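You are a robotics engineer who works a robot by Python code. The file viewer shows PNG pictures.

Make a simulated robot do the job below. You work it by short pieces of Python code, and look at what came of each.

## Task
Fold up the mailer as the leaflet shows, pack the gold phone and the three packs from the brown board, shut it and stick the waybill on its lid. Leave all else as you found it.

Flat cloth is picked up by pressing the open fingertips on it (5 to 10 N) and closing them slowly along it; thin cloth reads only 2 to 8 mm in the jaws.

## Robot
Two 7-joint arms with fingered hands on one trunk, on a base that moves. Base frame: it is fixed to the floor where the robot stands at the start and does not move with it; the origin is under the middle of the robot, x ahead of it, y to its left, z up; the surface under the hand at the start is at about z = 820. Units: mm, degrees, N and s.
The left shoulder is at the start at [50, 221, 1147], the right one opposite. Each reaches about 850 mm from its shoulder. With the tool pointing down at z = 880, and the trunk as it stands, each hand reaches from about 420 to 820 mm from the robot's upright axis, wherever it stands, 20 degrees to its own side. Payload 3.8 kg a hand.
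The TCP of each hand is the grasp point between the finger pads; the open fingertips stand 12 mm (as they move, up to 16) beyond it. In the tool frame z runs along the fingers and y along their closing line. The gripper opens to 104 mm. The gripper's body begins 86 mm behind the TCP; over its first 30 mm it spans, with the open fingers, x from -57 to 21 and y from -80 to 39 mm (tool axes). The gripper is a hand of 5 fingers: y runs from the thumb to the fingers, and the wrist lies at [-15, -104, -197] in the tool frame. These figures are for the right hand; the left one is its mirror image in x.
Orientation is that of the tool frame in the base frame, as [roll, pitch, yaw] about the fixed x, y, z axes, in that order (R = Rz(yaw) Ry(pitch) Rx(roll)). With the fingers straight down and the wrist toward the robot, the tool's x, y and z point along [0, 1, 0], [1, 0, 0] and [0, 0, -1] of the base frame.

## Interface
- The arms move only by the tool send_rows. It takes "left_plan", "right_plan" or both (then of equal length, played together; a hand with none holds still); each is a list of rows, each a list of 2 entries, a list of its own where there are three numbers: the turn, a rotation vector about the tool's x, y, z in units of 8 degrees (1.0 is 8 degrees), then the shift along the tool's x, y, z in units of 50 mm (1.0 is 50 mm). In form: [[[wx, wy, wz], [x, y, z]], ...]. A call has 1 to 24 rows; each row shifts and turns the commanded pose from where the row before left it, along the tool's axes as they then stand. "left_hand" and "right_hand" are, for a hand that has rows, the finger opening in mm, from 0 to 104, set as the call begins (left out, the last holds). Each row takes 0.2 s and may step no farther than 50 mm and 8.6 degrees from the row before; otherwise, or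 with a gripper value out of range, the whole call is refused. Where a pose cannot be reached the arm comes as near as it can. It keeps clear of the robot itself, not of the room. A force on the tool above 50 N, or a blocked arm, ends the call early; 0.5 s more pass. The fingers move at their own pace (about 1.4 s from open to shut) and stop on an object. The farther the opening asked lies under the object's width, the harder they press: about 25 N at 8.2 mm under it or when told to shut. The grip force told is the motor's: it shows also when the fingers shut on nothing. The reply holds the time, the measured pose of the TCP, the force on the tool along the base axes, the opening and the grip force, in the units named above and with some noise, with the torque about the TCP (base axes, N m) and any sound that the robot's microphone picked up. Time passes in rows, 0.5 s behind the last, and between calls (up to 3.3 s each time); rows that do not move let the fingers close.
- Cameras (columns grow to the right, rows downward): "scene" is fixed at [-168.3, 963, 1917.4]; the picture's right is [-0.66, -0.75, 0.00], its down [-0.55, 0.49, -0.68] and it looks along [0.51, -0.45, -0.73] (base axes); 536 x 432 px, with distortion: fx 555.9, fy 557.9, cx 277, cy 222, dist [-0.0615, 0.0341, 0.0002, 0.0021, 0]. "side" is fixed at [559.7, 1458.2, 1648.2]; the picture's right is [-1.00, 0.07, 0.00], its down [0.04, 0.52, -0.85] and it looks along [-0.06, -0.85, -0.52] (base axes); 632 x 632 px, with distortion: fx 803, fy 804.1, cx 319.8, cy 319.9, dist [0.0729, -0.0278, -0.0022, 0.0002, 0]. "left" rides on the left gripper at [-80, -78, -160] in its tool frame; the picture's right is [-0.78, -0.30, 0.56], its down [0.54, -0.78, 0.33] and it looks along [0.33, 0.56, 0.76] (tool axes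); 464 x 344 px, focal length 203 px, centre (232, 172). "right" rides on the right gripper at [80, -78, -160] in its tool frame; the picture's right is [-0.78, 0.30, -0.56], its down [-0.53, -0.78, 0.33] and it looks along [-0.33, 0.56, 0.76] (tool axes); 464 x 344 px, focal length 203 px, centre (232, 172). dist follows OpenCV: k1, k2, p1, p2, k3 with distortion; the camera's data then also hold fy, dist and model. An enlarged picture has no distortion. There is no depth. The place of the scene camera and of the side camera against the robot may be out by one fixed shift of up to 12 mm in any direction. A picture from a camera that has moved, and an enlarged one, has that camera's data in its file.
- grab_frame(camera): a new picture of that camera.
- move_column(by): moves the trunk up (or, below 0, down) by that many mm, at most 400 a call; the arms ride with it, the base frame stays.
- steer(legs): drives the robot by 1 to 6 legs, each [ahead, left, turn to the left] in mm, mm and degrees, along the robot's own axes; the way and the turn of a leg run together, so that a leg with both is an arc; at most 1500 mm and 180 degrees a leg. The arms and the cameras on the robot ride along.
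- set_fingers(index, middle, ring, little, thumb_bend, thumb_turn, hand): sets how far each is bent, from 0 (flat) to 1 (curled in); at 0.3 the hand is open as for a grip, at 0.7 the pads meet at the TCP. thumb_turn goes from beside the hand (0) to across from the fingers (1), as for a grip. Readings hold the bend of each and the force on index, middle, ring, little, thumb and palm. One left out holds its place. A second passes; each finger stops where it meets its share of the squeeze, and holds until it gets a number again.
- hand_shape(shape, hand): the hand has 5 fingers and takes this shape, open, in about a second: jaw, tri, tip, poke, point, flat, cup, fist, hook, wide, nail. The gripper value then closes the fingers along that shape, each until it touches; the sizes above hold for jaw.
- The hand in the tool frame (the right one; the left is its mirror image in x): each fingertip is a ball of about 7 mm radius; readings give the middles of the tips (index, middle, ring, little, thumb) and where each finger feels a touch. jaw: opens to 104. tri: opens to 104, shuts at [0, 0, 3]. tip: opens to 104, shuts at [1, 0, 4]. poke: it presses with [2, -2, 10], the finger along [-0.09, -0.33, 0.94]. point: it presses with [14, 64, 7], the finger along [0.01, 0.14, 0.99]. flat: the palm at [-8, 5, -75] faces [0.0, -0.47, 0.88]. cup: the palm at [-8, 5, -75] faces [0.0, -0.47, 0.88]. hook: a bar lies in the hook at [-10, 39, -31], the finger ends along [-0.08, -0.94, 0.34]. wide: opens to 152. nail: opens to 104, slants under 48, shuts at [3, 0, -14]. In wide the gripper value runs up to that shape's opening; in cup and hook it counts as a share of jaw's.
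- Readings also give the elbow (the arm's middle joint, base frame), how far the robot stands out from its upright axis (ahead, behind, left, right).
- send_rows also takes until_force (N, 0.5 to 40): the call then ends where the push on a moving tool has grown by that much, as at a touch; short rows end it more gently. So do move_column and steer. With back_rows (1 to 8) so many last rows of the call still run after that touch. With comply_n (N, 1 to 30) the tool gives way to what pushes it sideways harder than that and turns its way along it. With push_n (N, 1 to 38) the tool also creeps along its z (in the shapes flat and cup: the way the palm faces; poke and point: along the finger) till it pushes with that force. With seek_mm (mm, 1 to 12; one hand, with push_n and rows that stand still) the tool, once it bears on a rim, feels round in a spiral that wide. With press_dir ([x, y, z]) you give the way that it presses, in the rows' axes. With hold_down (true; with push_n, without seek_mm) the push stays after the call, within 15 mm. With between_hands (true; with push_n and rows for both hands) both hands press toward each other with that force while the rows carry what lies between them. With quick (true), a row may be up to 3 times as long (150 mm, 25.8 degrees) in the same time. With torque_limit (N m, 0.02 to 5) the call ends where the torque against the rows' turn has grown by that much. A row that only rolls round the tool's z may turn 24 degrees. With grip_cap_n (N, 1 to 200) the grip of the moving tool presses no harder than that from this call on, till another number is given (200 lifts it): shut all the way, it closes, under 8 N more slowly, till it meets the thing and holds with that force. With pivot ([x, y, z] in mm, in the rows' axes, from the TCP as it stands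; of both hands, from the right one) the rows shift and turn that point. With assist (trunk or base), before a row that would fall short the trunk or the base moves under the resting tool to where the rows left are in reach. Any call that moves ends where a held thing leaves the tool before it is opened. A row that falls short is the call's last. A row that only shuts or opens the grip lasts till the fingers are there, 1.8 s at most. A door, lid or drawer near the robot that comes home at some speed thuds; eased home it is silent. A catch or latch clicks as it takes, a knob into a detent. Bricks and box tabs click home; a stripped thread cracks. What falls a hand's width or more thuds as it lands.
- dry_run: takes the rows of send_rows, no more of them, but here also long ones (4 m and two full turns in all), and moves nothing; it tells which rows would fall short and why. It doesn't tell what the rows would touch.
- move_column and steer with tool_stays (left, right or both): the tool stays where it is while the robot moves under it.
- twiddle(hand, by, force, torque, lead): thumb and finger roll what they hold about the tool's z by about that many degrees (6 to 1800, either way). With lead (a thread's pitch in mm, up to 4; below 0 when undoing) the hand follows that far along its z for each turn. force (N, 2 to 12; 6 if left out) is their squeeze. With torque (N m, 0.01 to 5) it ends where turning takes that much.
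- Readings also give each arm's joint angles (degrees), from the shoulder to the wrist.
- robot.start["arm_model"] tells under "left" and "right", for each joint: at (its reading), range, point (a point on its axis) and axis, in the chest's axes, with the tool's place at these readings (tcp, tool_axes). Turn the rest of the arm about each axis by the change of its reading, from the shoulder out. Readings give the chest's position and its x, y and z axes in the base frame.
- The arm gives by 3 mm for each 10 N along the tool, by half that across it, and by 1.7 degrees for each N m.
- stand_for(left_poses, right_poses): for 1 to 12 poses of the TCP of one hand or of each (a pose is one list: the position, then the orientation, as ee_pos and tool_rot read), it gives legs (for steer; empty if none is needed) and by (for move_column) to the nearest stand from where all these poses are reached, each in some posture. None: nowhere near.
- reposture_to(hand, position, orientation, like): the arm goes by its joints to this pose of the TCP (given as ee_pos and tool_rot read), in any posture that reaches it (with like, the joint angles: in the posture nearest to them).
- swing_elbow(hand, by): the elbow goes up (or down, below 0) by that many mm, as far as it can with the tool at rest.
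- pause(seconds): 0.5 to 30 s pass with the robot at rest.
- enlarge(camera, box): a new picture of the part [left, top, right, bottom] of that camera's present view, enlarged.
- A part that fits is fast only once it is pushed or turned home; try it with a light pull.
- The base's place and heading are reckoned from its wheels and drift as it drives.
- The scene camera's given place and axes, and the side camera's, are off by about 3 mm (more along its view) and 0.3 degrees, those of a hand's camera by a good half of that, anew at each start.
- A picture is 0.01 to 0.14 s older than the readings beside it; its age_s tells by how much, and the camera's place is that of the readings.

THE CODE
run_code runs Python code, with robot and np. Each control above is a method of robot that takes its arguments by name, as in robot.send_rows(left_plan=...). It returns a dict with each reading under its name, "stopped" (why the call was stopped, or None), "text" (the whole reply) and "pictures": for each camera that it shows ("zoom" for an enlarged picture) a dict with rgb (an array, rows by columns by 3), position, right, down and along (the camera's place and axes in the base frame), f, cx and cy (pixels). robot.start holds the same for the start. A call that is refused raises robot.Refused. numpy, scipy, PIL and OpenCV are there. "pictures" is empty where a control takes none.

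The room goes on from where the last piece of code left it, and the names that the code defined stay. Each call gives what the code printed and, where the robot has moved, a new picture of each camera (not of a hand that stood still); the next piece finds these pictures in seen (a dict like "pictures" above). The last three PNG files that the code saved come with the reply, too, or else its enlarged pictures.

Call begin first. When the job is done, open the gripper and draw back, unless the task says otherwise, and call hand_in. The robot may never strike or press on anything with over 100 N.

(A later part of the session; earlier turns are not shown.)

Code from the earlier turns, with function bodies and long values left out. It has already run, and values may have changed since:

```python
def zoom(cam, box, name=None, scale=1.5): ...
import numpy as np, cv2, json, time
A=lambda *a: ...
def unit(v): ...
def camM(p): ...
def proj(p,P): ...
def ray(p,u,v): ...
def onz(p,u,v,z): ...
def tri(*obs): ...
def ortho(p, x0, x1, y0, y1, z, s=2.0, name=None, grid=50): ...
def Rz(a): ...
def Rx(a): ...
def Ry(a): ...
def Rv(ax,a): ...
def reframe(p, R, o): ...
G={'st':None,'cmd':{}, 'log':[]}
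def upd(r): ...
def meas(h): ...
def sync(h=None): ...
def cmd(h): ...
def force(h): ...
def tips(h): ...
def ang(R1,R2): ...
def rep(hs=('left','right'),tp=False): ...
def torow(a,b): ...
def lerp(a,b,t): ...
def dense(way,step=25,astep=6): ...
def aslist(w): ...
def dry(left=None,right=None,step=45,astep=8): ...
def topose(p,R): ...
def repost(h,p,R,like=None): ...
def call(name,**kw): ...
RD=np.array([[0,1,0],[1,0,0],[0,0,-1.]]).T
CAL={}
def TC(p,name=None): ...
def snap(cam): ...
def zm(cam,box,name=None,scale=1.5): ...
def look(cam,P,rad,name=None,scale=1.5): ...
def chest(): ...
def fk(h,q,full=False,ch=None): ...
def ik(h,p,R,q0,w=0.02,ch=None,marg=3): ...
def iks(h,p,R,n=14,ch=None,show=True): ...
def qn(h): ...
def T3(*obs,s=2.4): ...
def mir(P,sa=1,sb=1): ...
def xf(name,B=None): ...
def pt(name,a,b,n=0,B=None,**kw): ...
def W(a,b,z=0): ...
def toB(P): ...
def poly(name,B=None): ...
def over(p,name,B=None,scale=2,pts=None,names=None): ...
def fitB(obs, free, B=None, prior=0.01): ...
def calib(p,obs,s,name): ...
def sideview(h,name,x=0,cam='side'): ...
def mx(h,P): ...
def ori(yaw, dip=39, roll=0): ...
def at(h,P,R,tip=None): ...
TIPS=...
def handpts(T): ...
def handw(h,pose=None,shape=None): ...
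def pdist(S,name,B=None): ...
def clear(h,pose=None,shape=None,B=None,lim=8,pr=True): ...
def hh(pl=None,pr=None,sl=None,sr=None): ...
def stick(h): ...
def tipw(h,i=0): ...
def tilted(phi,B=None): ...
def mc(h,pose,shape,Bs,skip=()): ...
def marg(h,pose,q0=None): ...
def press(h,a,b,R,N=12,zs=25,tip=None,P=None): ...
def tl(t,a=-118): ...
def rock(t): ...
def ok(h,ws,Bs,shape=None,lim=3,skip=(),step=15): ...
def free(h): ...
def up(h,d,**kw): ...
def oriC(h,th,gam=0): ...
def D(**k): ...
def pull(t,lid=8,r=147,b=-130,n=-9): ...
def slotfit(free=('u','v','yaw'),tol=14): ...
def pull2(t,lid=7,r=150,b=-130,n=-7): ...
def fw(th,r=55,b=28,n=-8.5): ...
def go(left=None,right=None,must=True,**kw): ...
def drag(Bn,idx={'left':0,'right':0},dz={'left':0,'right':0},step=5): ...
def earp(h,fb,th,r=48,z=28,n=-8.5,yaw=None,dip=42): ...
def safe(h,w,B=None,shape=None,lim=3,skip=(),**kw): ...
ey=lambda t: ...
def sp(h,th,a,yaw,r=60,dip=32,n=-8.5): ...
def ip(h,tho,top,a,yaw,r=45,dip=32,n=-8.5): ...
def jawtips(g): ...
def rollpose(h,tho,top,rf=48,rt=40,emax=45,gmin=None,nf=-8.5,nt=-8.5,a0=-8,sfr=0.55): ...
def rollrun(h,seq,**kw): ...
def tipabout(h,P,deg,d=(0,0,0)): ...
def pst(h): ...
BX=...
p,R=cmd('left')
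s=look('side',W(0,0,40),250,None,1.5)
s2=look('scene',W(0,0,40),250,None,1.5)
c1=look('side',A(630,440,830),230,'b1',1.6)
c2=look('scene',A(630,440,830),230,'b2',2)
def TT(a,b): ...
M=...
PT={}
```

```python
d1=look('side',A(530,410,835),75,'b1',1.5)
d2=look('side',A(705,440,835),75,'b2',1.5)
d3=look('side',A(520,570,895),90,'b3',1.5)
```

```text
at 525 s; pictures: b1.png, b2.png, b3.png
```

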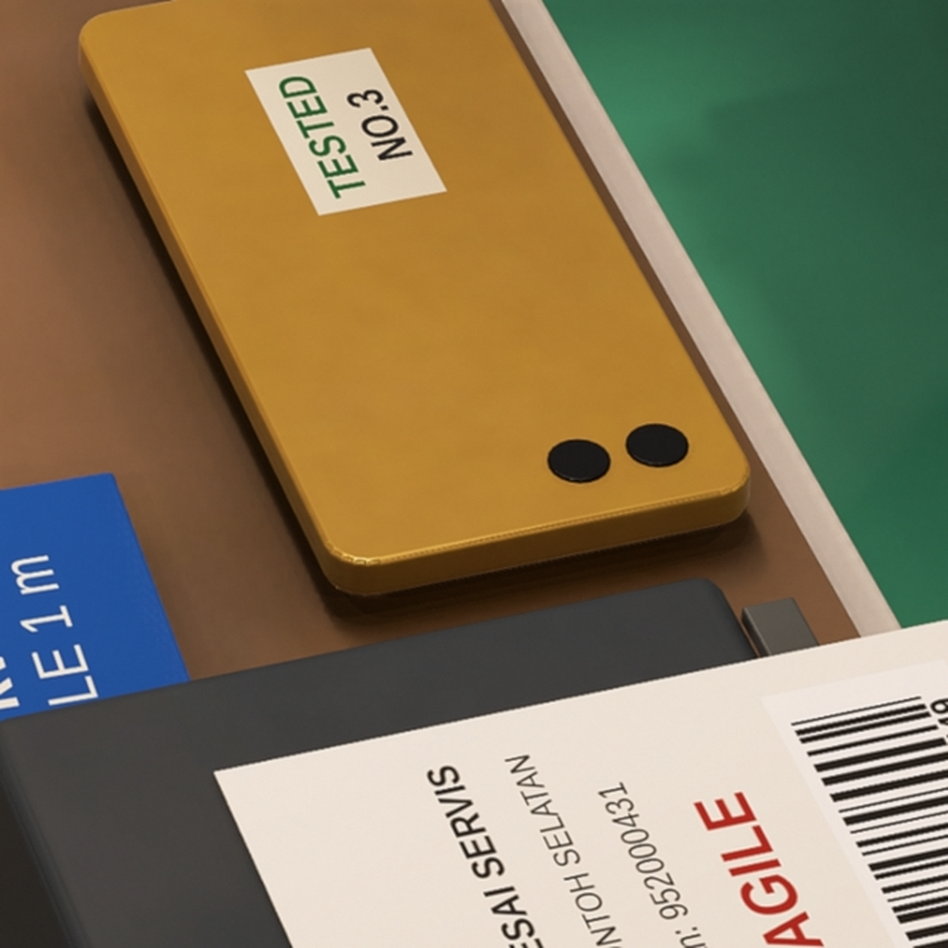

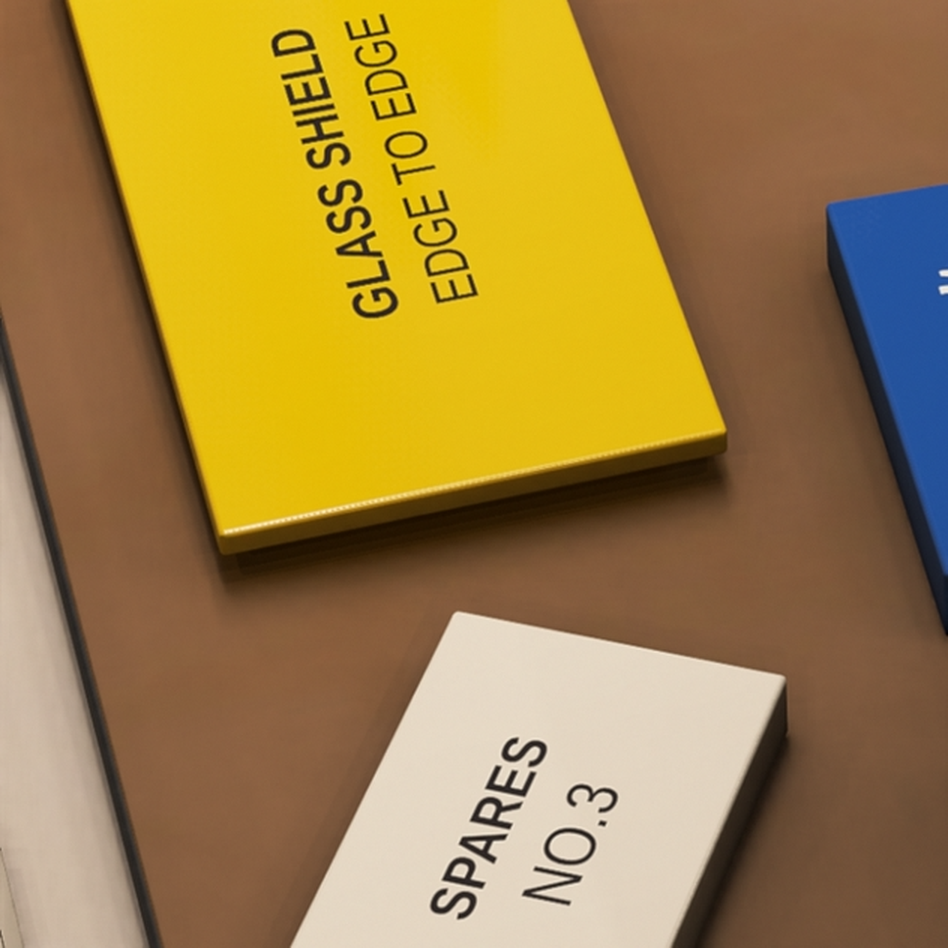

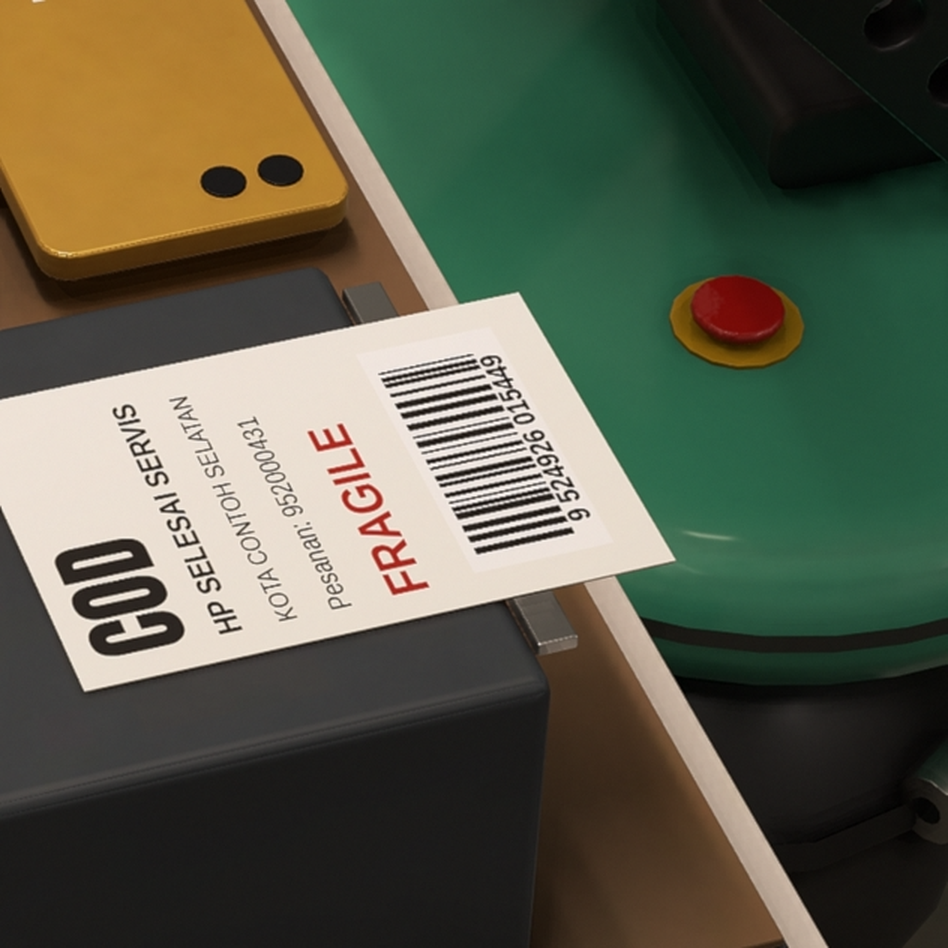

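```python
def oz(p,u,v,z,s=1.5): return onz(p,(u+.5)/s-.5,(v+.5)/s-.5,z)
for q in [(100,62),(322,535),(362,565),(730,488),(492,2),(742,452),(110,12)]: print(oz(d1,*q,844.6))
for q in [(575,263),(675,244)]: print(oz(c1,*q,844.6,1.6))
print('spares',oz(d2,457,612,839),oz(d2,786,677,839))
print('cable',oz(c1,511,568,840.7,1.6),oz(c2,540,525,840.7,2))
r=call('steer',legs=[[6,370,0]]); sync()
print(G['st']['robot x, y, heading']); rep('left'); rep('right')
```

```text
[561.  302.7 844.6]
[560.9 427.1 844.6]
[557.  435.5 844.6]
[496.2 434.  844.6]
[492.3 304.9 844.6]
[491.4 426.4 844.6]
[555.6 289.9 844.6]
[554.1 290.2 844.6]
[500.6 288.8 844.6]
spares [714.5 472.9 839. ] [668.8 500.4 839. ]
cable [640.2 487.9 840.7] [591.4 482.  840.7]
[19.0, 131.3, 13.0]
left p [ 529.3  522.7 1005. ] err [0. 0. 0.] 0.0deg F [-0.2 -0.7  0.6] gap 35.2 gf 0.2 ff [0.1, 0.0, 0.0, 0.1, 0.0, 0.1]
right p [ 416.3 -183.7  997.5] err [0. 0. 0.] 0.0deg F [-0.1 -0.6  0.2] gap 0.0 gf 0.1 ff [0.0, 0.1, 0.0, 0.1, 0.1, 0.0]
at 528 s; pictures: scene, right, left, side
```

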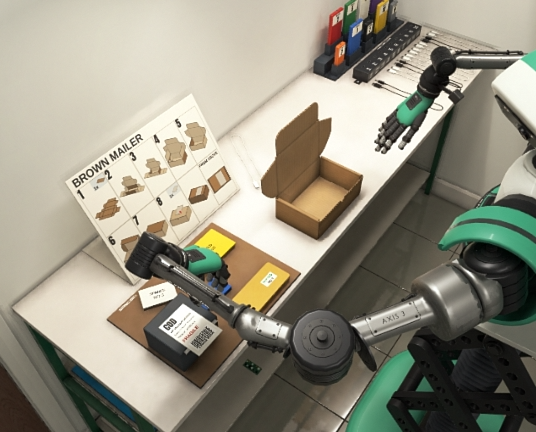

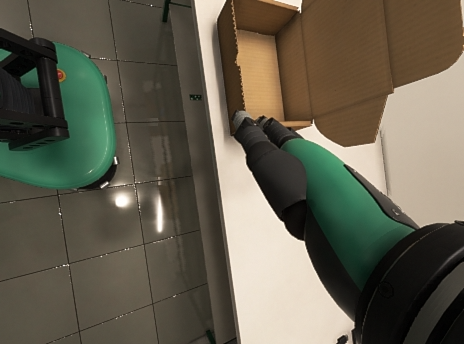

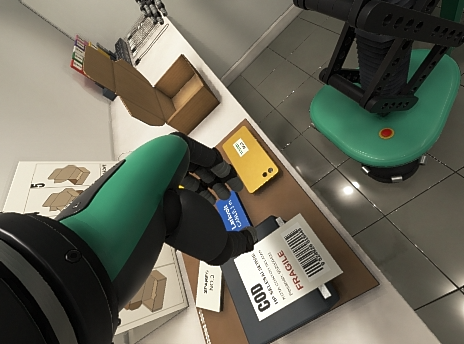

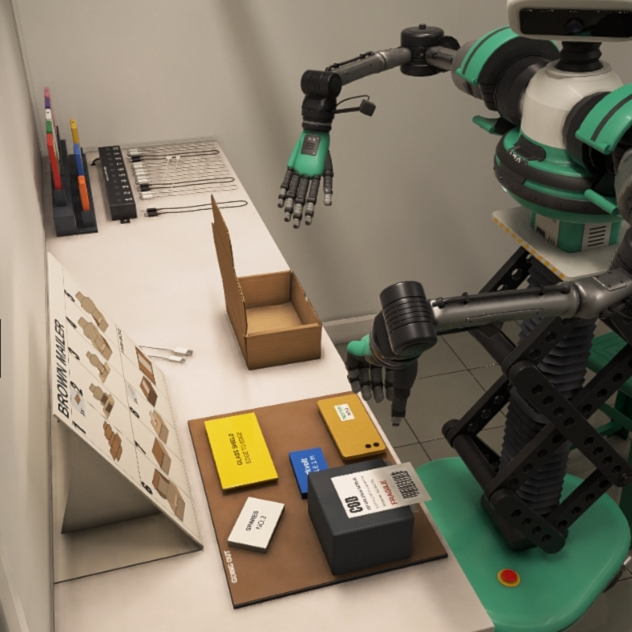

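```python
from PIL import Image, ImageDraw
def rect(c,L,Wd,yaw,z):
    e1=Rz(yaw)@A(0,1,0); e2=Rz(yaw)@A(1,0,0); c=A(c[0],c[1],z)
    return [c+s1*L/2*e1+s2*Wd/2*e2 for s1,s2 in((-1,-1),(-1,1),(1,1),(1,-1))]
IT_={'glass':dict(c=A(707.5,366),L=158,W=82,yaw=0.2,z=840),'phone':dict(c=A(526.4,362),L=146,W=69.5,yaw=0.3,z=844.6),
'cable':dict(c=A(614,443),L=90,W=50,yaw=-2.7,z=840.7),'spares':dict(c=A(713.7,521.6),L=83,W=53.5,yaw=-31.5,z=839),'bill':dict(c=A(553.8,571),L=76.3,W=114,yaw=0.7,z=903.5)}
def ovi(p,name,scale=2,items=None,polys=()):
    im=Image.fromarray(p['rgb']); im=im.resize((int(im.width*scale),int(im.height*scale)),Image.BICUBIC); d=ImageDraw.Draw(im)
    for P in [rect(i['c'],i['L'],i['W'],i['yaw'],i['z']) for i in (IT_ if items is None else items).values()]+list(polys):
        if min((X-p['position'])@p['along'] for X in P)<20: continue
        q=[tuple((np.array(proj(p,X))[:2]+.5)*scale-.5) for X in P]; d.line(q+q[:1],fill=(255,0,255),width=1)
    im.save(name+'.png')
l1=look('left',A(580,470,860),190,None)
ovi(l1,'l1',2.4)
r1=look('right',W(0,0,40),170,None)
over(r1,'r1',scale=2.4)
```

```text
at 528 s; pictures: l1.png, r1.png
```

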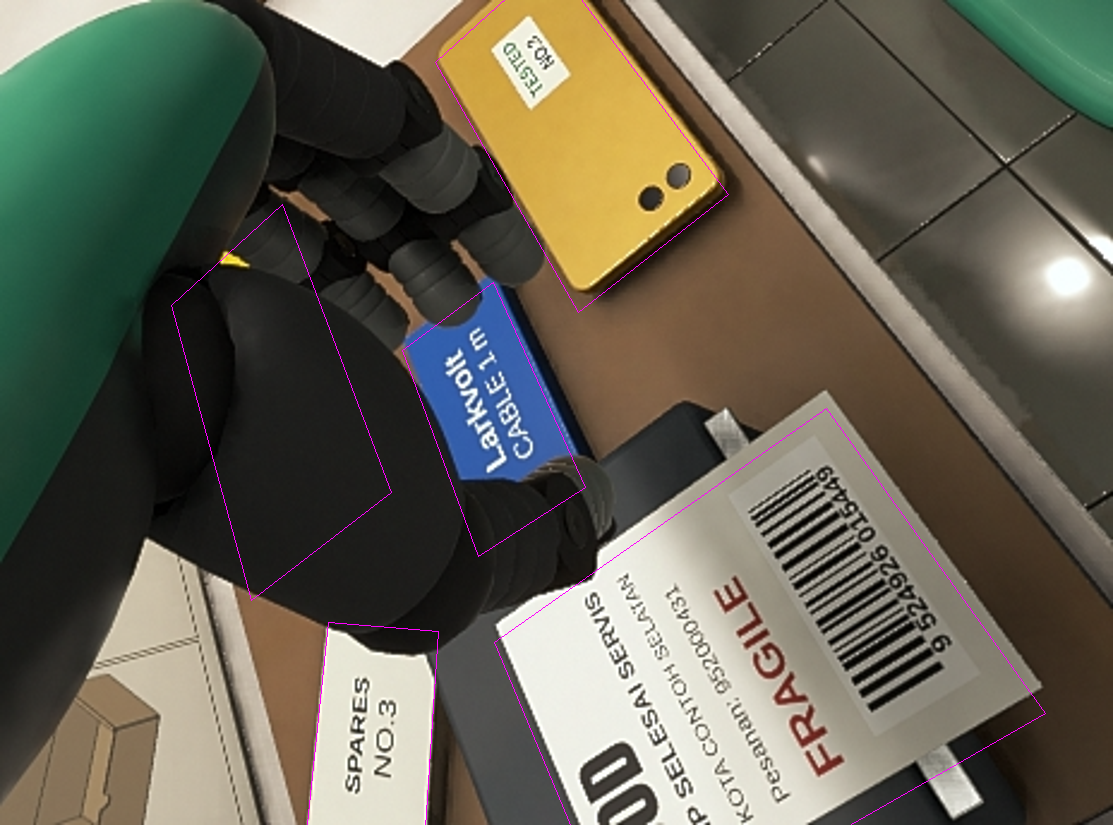

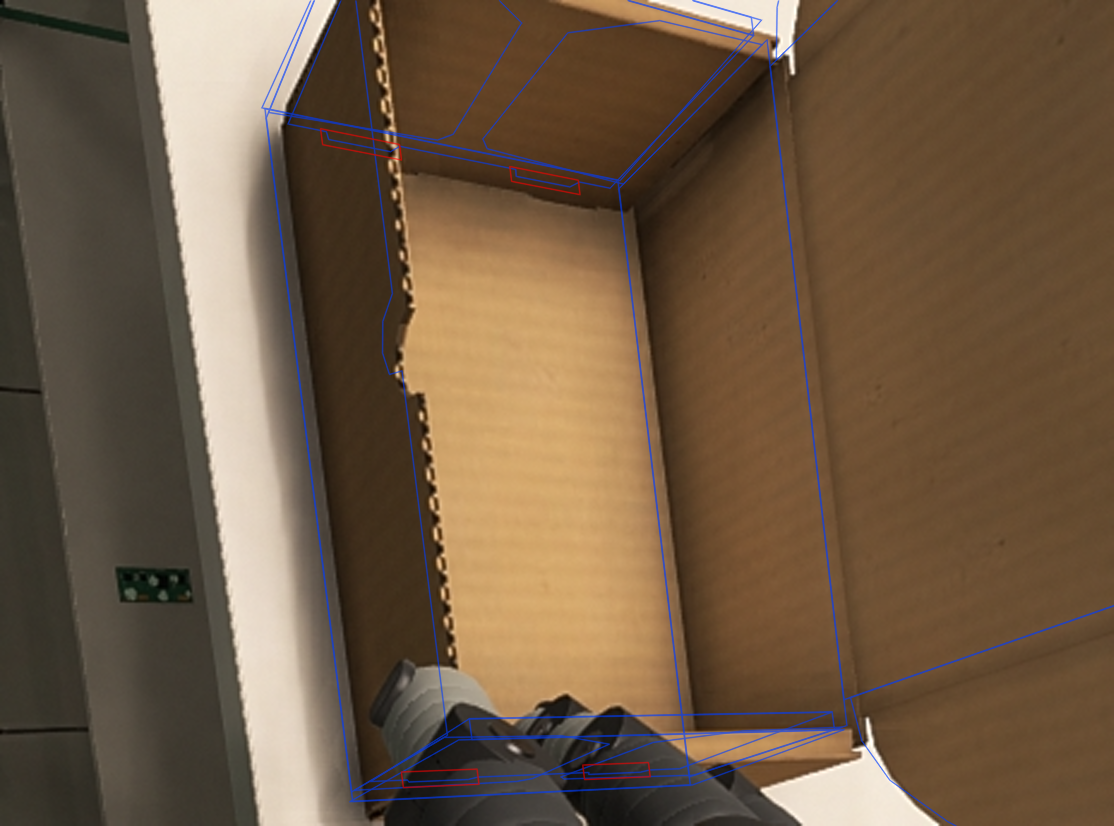

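```python
print(CAL)
s=2.4
obs=[(l1,(826,390),PT['bill'][1]),(l1,(1042,686),PT['bill'][2]),(l1,(497,626),PT['bill'][0]),(l1,(651,197),PT['phone'][0]),(l1,(679,175),PT['phone'][1]),(l1,(490,52),PT['phone'][2]),(l1,(527,16),PT['phone'][3]),(l1,(570,72),PT['phone'][4]),(l1,(533,109),PT['phone'][5]),(l1,(438,632),A(668.8,500.4,839))]
for p,q,X in obs: print(oz(p,*q,X[2],s)-X)
```

```text
{'side': (array([[ 1., -0.,  0.],
       [ 0.,  1.,  0.],
       [-0., -0.,  1.]]), array([-4.5,  8.7,  6.2])), 'scene': (array([[ 1., -0.,  0.],
       [ 0.,  1.,  0.],
       [-0., -0.,  1.]]), array([-11.8,  -1.2,   4.5]))}
[-2.7 -3.8  0. ]
[-2.7 -4.2  0. ]
[-2.7 -3.2  0. ]
[-3.  -4.7  0. ]
[-3.  -4.2  0. ]
[-0.9 -3.4  0. ]
[-1.4 -5.3  0. ]
[-2.9 -5.   0. ]
[-3.  -3.6  0. ]
[ 0.5 -0.2  0. ]
at 528 s; pictures: none, as the robot has not moved
```

```python
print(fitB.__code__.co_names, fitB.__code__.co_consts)
for X,q in [(W(-68.5,105,0),(285,122)),(W(-68.5,-105,0),(368,818)),(pt('B',137.5,105,0),(783,60)),(pt('B',137.5,-105,0),(862,742)),(pt('F',-137.5,10,0),(411,310)),(pt('F',-137.5,-10,0),(420,395))]:
    print(X,oz(r1,*q,X[2],2.4)-X)
```

```text
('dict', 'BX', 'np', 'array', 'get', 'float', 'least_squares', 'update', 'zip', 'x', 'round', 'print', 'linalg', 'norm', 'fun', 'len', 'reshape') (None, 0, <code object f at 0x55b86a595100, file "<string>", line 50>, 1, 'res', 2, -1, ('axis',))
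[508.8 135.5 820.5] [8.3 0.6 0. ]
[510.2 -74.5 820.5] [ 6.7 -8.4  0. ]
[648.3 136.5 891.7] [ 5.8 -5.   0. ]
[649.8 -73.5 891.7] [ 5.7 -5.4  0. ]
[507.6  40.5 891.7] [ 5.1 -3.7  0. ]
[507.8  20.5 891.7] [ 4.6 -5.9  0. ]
at 528 s; pictures: none, as the robot has not moved
```

```python
for k in IT_: IT_[k]['c']=IT_[k]['c']+A(-2.5,-4)
BX.update(u=BX['u']+5.5,v=BX['v']-5)
for k in CAL: CAL[k]=(CAL[k][0],CAL[k][1]+A(3,-4.5,0))
g=IT_['glass']
P=(A(g['c'][0],g['c'][1]-3,900),Rz(g['yaw'])@RD)
for nm,Q in [('glass',(A(705,360,840),RD)),('phone',(A(524,360,844),RD)),('spares',(A(711,518,837),Rz(-31.5)@RD)),('box',(W(0,0,12),RD)),('box90',(W(0,35,30),Rz(-90)@RD)),('box90',(W(0,-35,30),Rz(-90)@RD))]:
    print(nm,marg('left',Q))
w=[(A(580,450,1000),Rz(-45)@RD),(A(690,362,960),RD),P]
print(dry(left=w))
```

```text
glass (np.float64(0.1), 53, array([ 56.,  30., -56.,  61.,  40., -51.,  29.]))
phone (np.float64(0.1), 32, array([ 30.,  58., -49., 112.,  28., -60.,  52.]))
spares (np.float64(11.4), 9, array([ 71.,  27., -67.,  11., 109., -50., -67.]))
box (np.float64(0.0), 22, array([ 52.,  -0., -70.,  69.,  12., -73.,  66.]))
box90 (np.float64(0.0), 30, array([ 68.,   8., -77.,  51.,  96., -59., -60.]))
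box90 (np.float64(0.0), 15, array([ 70.,  -7., -78.,  34.,  98., -57., -63.]))
every row is in reach
left fingertips at the last pose, as now bent (base frame): [[638.0, 502.0, 896.0], [633.0, 518.0, 896.0], [630.0, 535.0, 900.0], [629.0, 549.0, 912.0], [587.0, 497.0, 897.0]]
at 528 s; pictures: scene, side
```

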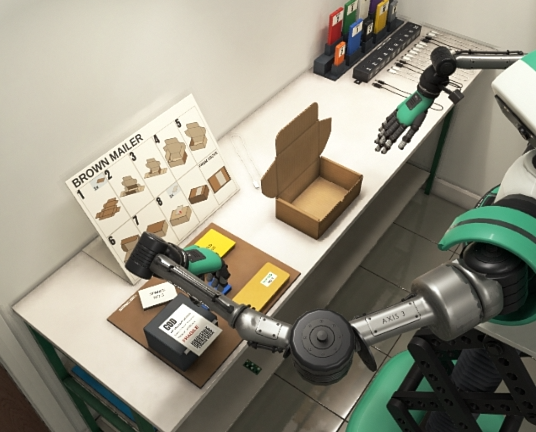

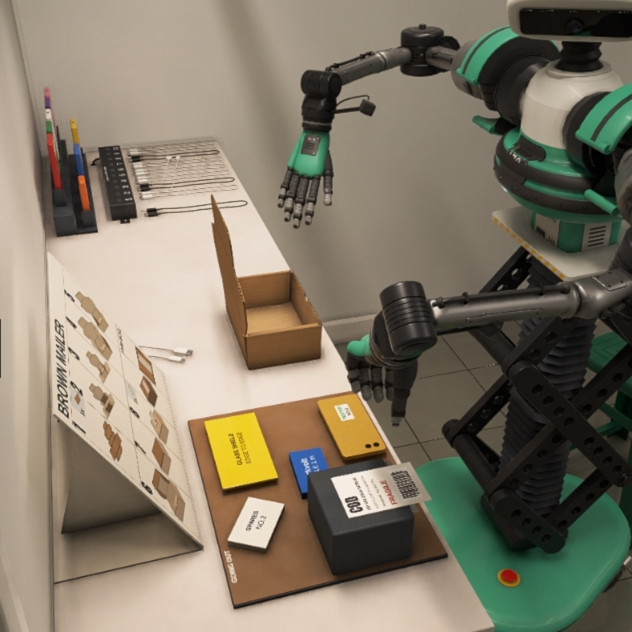

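```python
go(left=w,lg=96,step=35)
print(G['st']['left_fingertips'])
l1=look('left',A(660,380,840),150,None)
ovi(l1,'l1',2.4)
```

```text
left p [704.5 359.5 901.4] err [-0.5  0.5  1.4] 0.2deg F [-0.1  0.9 -0.4] gap 96.2 gf 0.3 ff [0.0, 0.0, 0.0, 0.0, 0.0, 0.0]
[[-5.7, 53.4, 5.3], [11.1, 54.7, 4.3], [28.2, 55.3, 0.2], [41.9, 53.0, -17.2], [0.3, -55.9, 3.3]]
at 532 s; pictures: scene, left, side, l1.png
```

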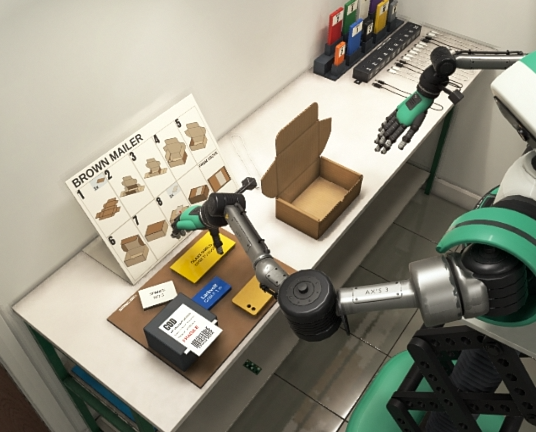

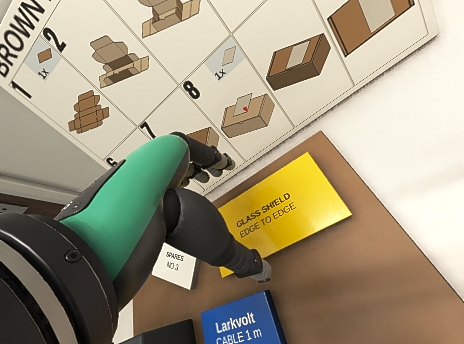

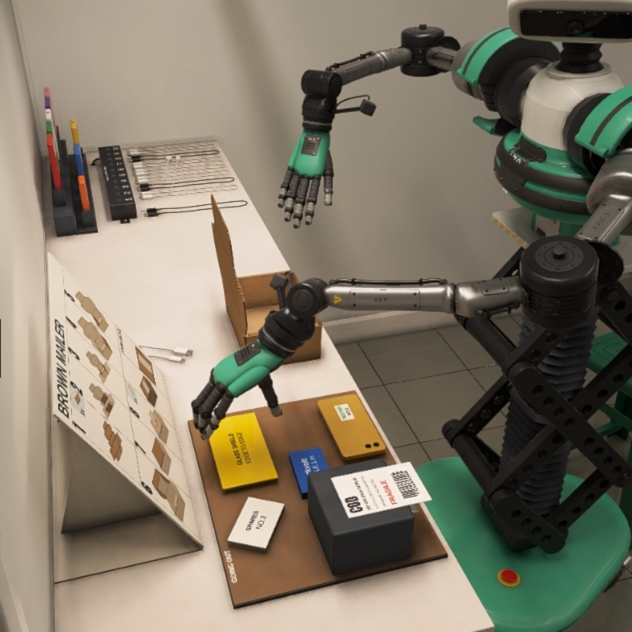

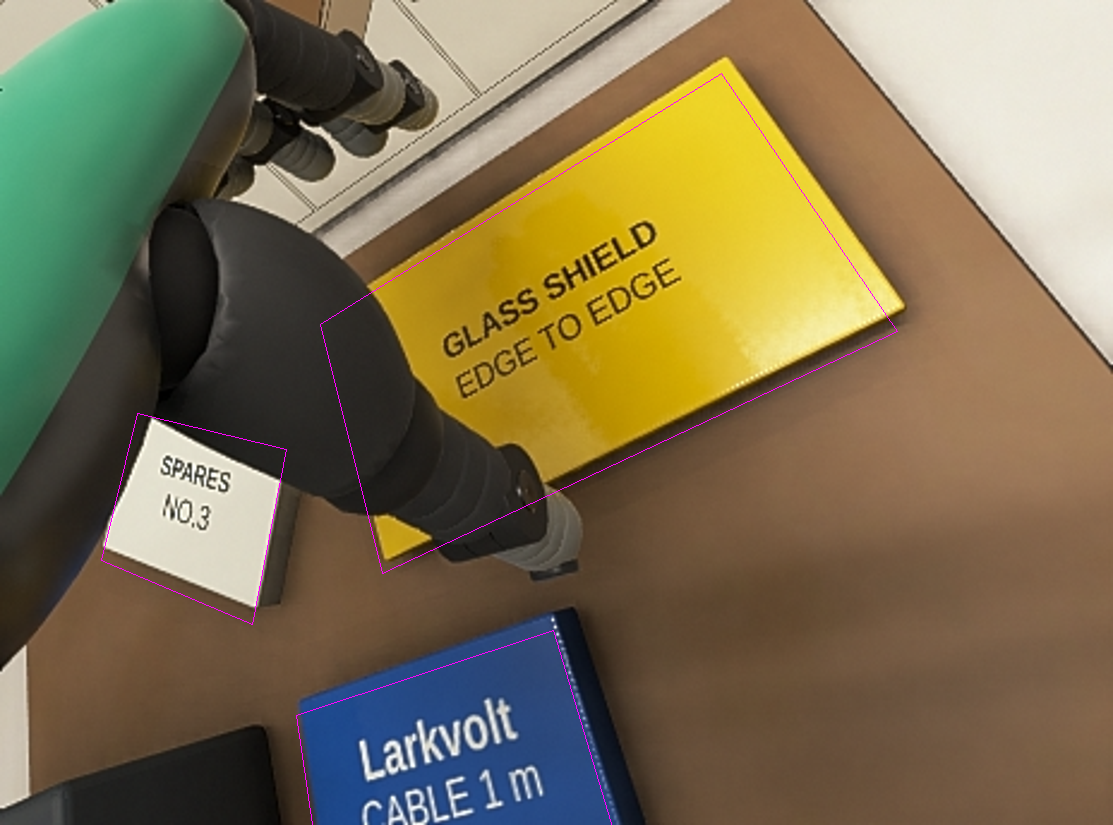

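```python
go(left=(A(600,400,930),RD),step=35)
l2=look('left',A(660,380,840),150,None)
ovi(l2,'l2',2.4)
l3=snap('left'); ovi(l3,'l3',2.4)
```

```text
left p [599.6 400.1 928.7] err [-0.4  0.1 -1.3] 0.2deg F [ 0.  -0.8  0.6] gap 96.2 gf 0.1 ff [0.1, 0.1, 0.0, 0.1, 0.0, 0.1]
at 534 s; pictures: scene, left, side, l2.png, l3.png
```

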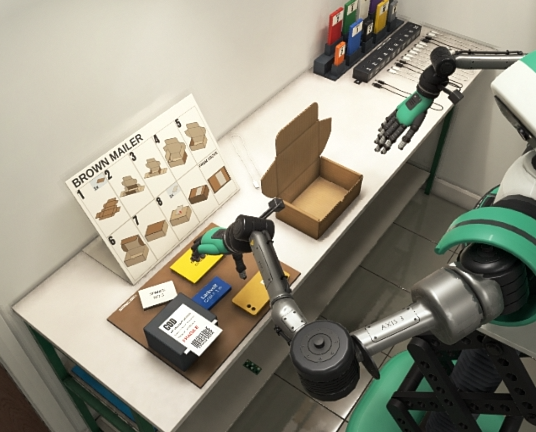

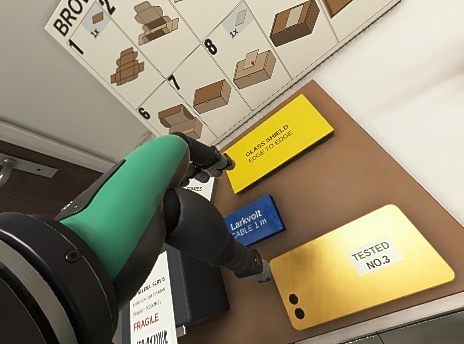

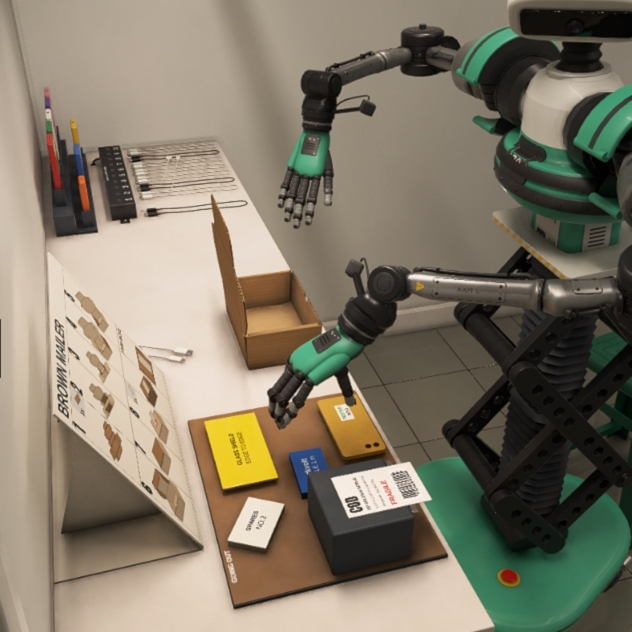

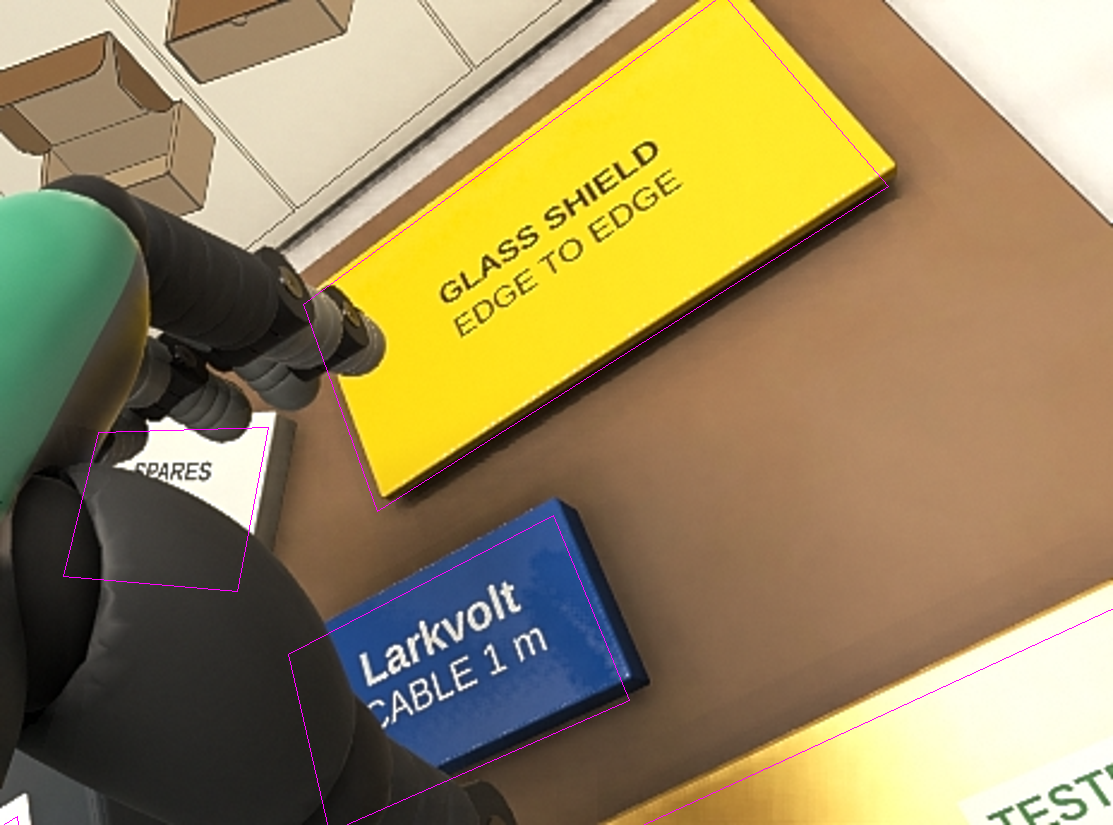

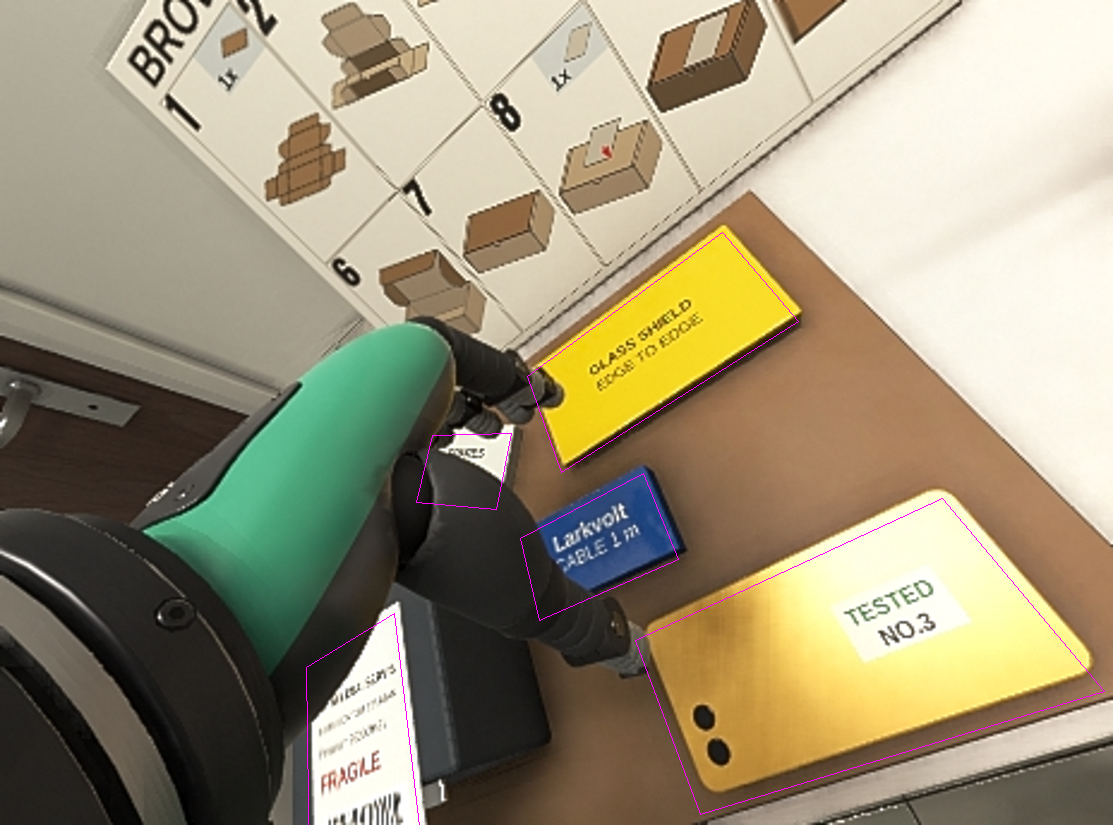

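```python
T3((l1,905,307),(l2,896,166))
T3((l1,388,560),(l2,383,497))
T3((l1,728,57),(l3,724,225))
T3((l1,552,610),(l2,553,498))
T3((l1,281,481),(l2,274,413))
for q in [(680,603),(910,497),(960,510),(1082,640),(1070,681),(735,789),(698,775),(645,640)]: print(oz(l3,*q,844.6,2.4))
print(oz(l2,627,682,840.7,2.4),oz(l2,553,498,840.7,2.4),oz(l1,301,700,840.7,2.4))
print(oz(l1,150,419,839,2.4),oz(l1,105,546,839,2.4),oz(l1,256,607,839,2.4),oz(l1,281,481,839,2.4))
```

```text
[668.5 278.5 839.1] [0.0, 0.0]
[666.5 437.4 840.5] [0.1, 0.1]
[750.3 279.5 839.6] [0.3, 0.3]
[638.7 391.3 840.6] [0.1, 0.1]
[693.5 448.1 867.9] [0.0, 0.0]
[565.1 402.3 844.6]
[564.6 293.9 844.6]
[552.9 282.9 844.6]
[503.4 280.3 844.6]
[494.4 290.8 844.6]
[493.2 412.5 844.6]
[501.1 425.6 844.6]
[556.7 426.4 844.6]
[588.4 393.8 840.7] [638.6 391.2 840.7] [641.8 480.  840.7]
[750.7 532.5 839. ] [714.2 564.2 839. ] [670.9 493.3 839. ] [703.6 473.2 839. ]
at 534 s; pictures: none, as the robot has not moved
```

```python
IT_['glass'].update(c=A(708.7,358.2),yaw=0.6,z=839.7); IT_['phone'].update(c=A(529.3,354),yaw=0.2,W=71); IT_['cable'].update(c=A(615.1,437),yaw=-2.4,L=89); IT_['spares'].update(c=A(715.4,514.8),yaw=-31.4)
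Rg=Rz(0.6)@RD
go(left=(A(709.5,355,880),Rg),step=35,lg=82)
print(G['st']['left_fingertips'])
go(left=(A(709.5,355,862),Rg),step=10,lg=96,hold=2)
print(G['st']['left_fingertips'])
l1=look('left',A(709,360,840),100,None); ovi(l1,'l1',2.4)
s1=look('side',A(709,360,850),100,'s1',1.5)
```

```text
left p [712.8 354.1 879. ] err [ 3.3 -0.9 -1. ] 0.3deg F [-0.4  0.5  0.2] gap 86.9 gf 12.7 ff [0.1, 0.0, 0.0, 0.0, 0.0, 0.1]
[[-5.4, 49.1, 6.1], [10.8, 47.8, 4.3], [26.9, 49.1, -0.4], [41.6, 48.3, -15.7], [0.5, -48.2, 2.9]]
left p [707.3 356.  863. ] err [-2.2  1.   1. ] 0.4deg F [-0.5  0.3  0.3] gap 95.4 gf 0.0 ff [0.0, 0.0, 0.0, 0.1, 0.0, 0.0]
[[-6.9, 55.3, 3.9], [11.3, 54.6, 4.0], [27.5, 55.2, 0.8], [42.2, 51.1, -16.3], [-0.6, -56.3, 2.8]]
at 537 s; pictures: scene, left, side, l1.png, s1.png
```

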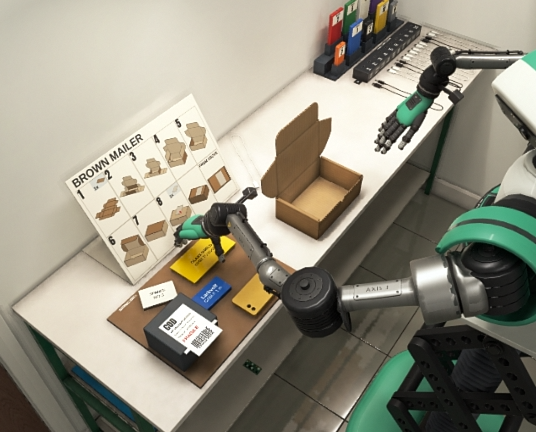

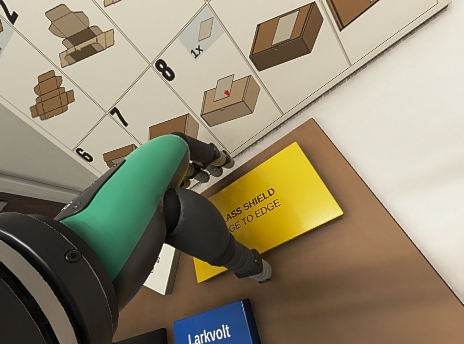

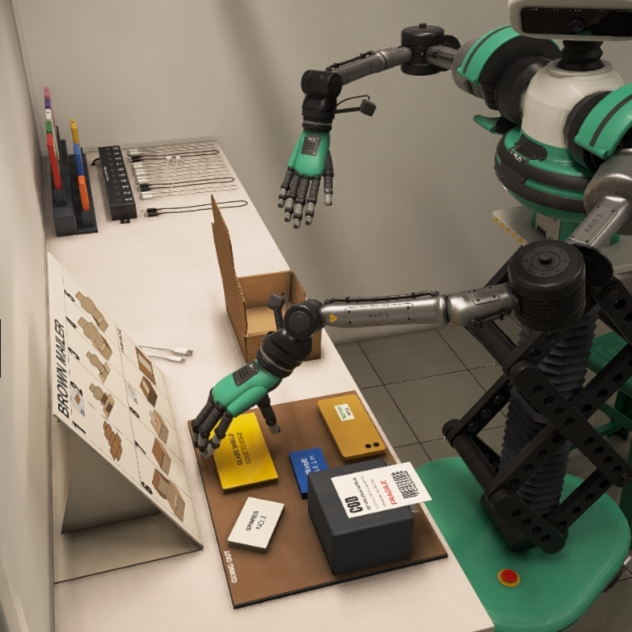

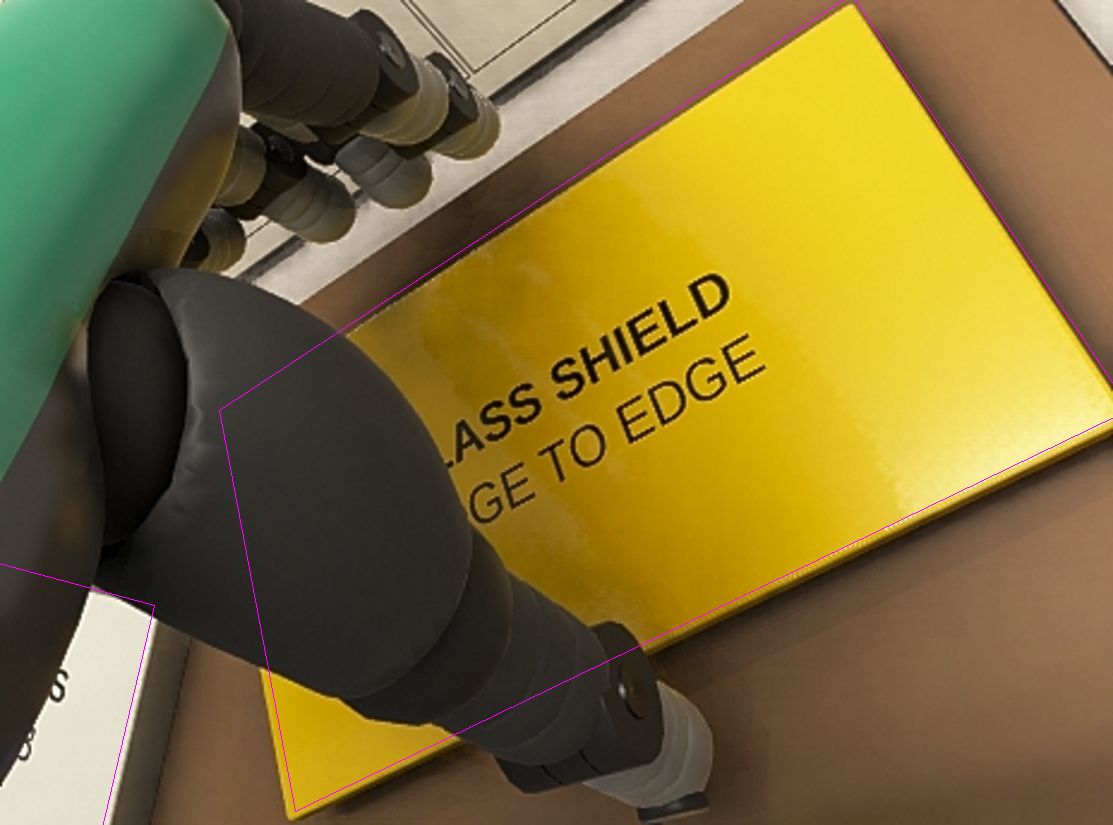

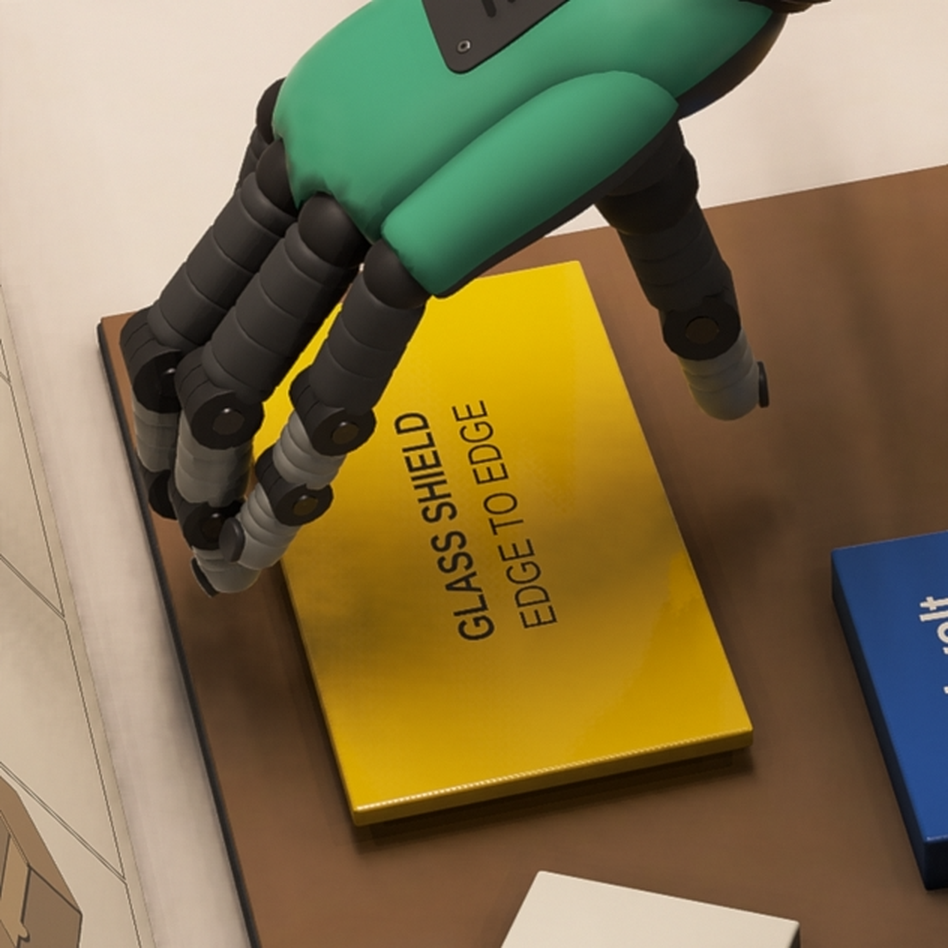

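```python
Pg=A(709,355.5,840.6)
go(left=(Pg,Rg),step=5,until_force=3)
go(left=(Pg,Rg),hold=2)
go(left=(Pg,Rg),lg=66,hold=8,grip_cap_n=11)
print(G['st']['left_fingertips'],G['st']['left_touch'])
```

```text
left p [708.6 357.3 839.4] err [-0.4  1.8 -1.2] 0.3deg F [-0.7 -0.5  0.3] gap 95.5 gf 0.1 ff [0.0, 0.0, 0.0, 0.0, 0.0, 0.1]
left p [708.1 354.7 842.7] err [-0.9 -0.8  2.1] 0.5deg F [ 0.  -0.4  0.1] gap 95.5 gf 0.1 ff [0.1, 0.1, 0.0, 0.0, 0.0, 0.0]
left p [710.8 354.5 839.6] err [ 1.8 -1.  -1. ] 0.3deg F [0.5 0.1 1.4] gap 78.7 gf 10.8 ff [5.0, 2.8, 1.8, 0.0, 8.7, 0.0]
[[-5.7, 45.6, 4.2], [10.8, 45.3, 4.3], [27.2, 45.8, -0.8], [42.1, 40.6, -12.1], [-1.0, -45.7, 3.6]] [[-5.8, 41.0, 2.5], [10.3, 42.7, 5.2], [27.5, 40.0, -0.4], None, [-1.2, -41.2, 2.7]]
at 541 s; pictures: scene, left, side
```

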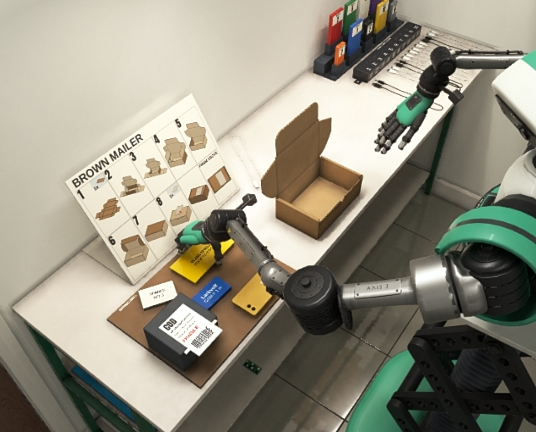

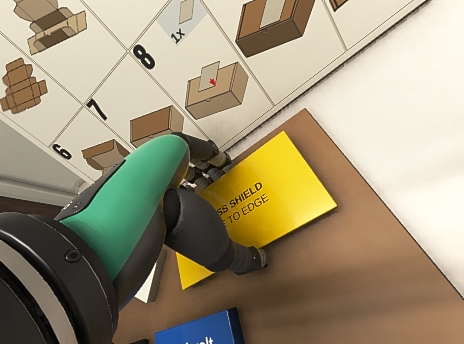

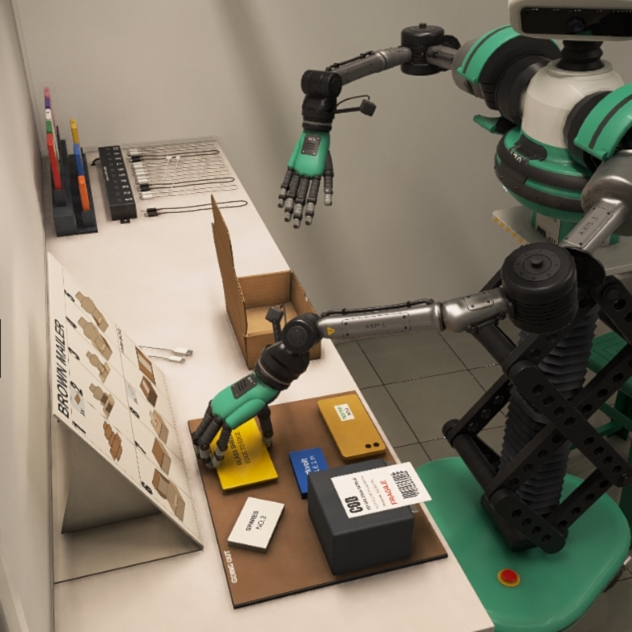

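```python
go(left=(Pg+A(0,0,15),Rg),step=5)
go(left=(Pg+A(-30,0,80),Rg),step=20)
TIPS['jaw']=jawtips(82)
Rb=Rz(BX['yaw'])@RD
w=[(A(575,280,925),Rb),(W(-10,-3,105),Rb)]
print(hh(w[-1],meas('right'),'jaw','flat'))
safe('left',w,shape='jaw',step=30)
r1=look('right',W(0,0,40),190,None); over(r1,'r1',scale=2.4)
l1=snap('left'); over(l1,'l1',scale=2.4)
```

```text
left p [709.2 355.2 854.8] err [ 0.2 -0.3 -0.8] 0.3deg F [-0.3 -0.3  0. ] gap 78.5 gf 11.2 ff [4.7, 2.4, 1.7, 0.0, 8.7, 0.1]
left p [679.3 356.  918.9] err [ 0.3  0.5 -1.7] 0.3deg F [-0.4 -0.9 -0.9] gap 78.5 gf 11.0 ff [4.6, 2.3, 1.6, 0.0, 8.8, 0.0]
(55.9, 'cam', 'idx')
clear left (13.4, 'wL', 'mid', 16, 27)
left p [572.7  23.3 921.8] err [-0.8  0.4 -3.7] 0.3deg F [-0.1 -0.1 -0.2] gap 82.0 gf 11.2 ff [4.2, 2.2, 2.1, 0.0, 8.6, 0.0]
at 546 s; pictures: scene, left, side, r1.png, l1.png
```

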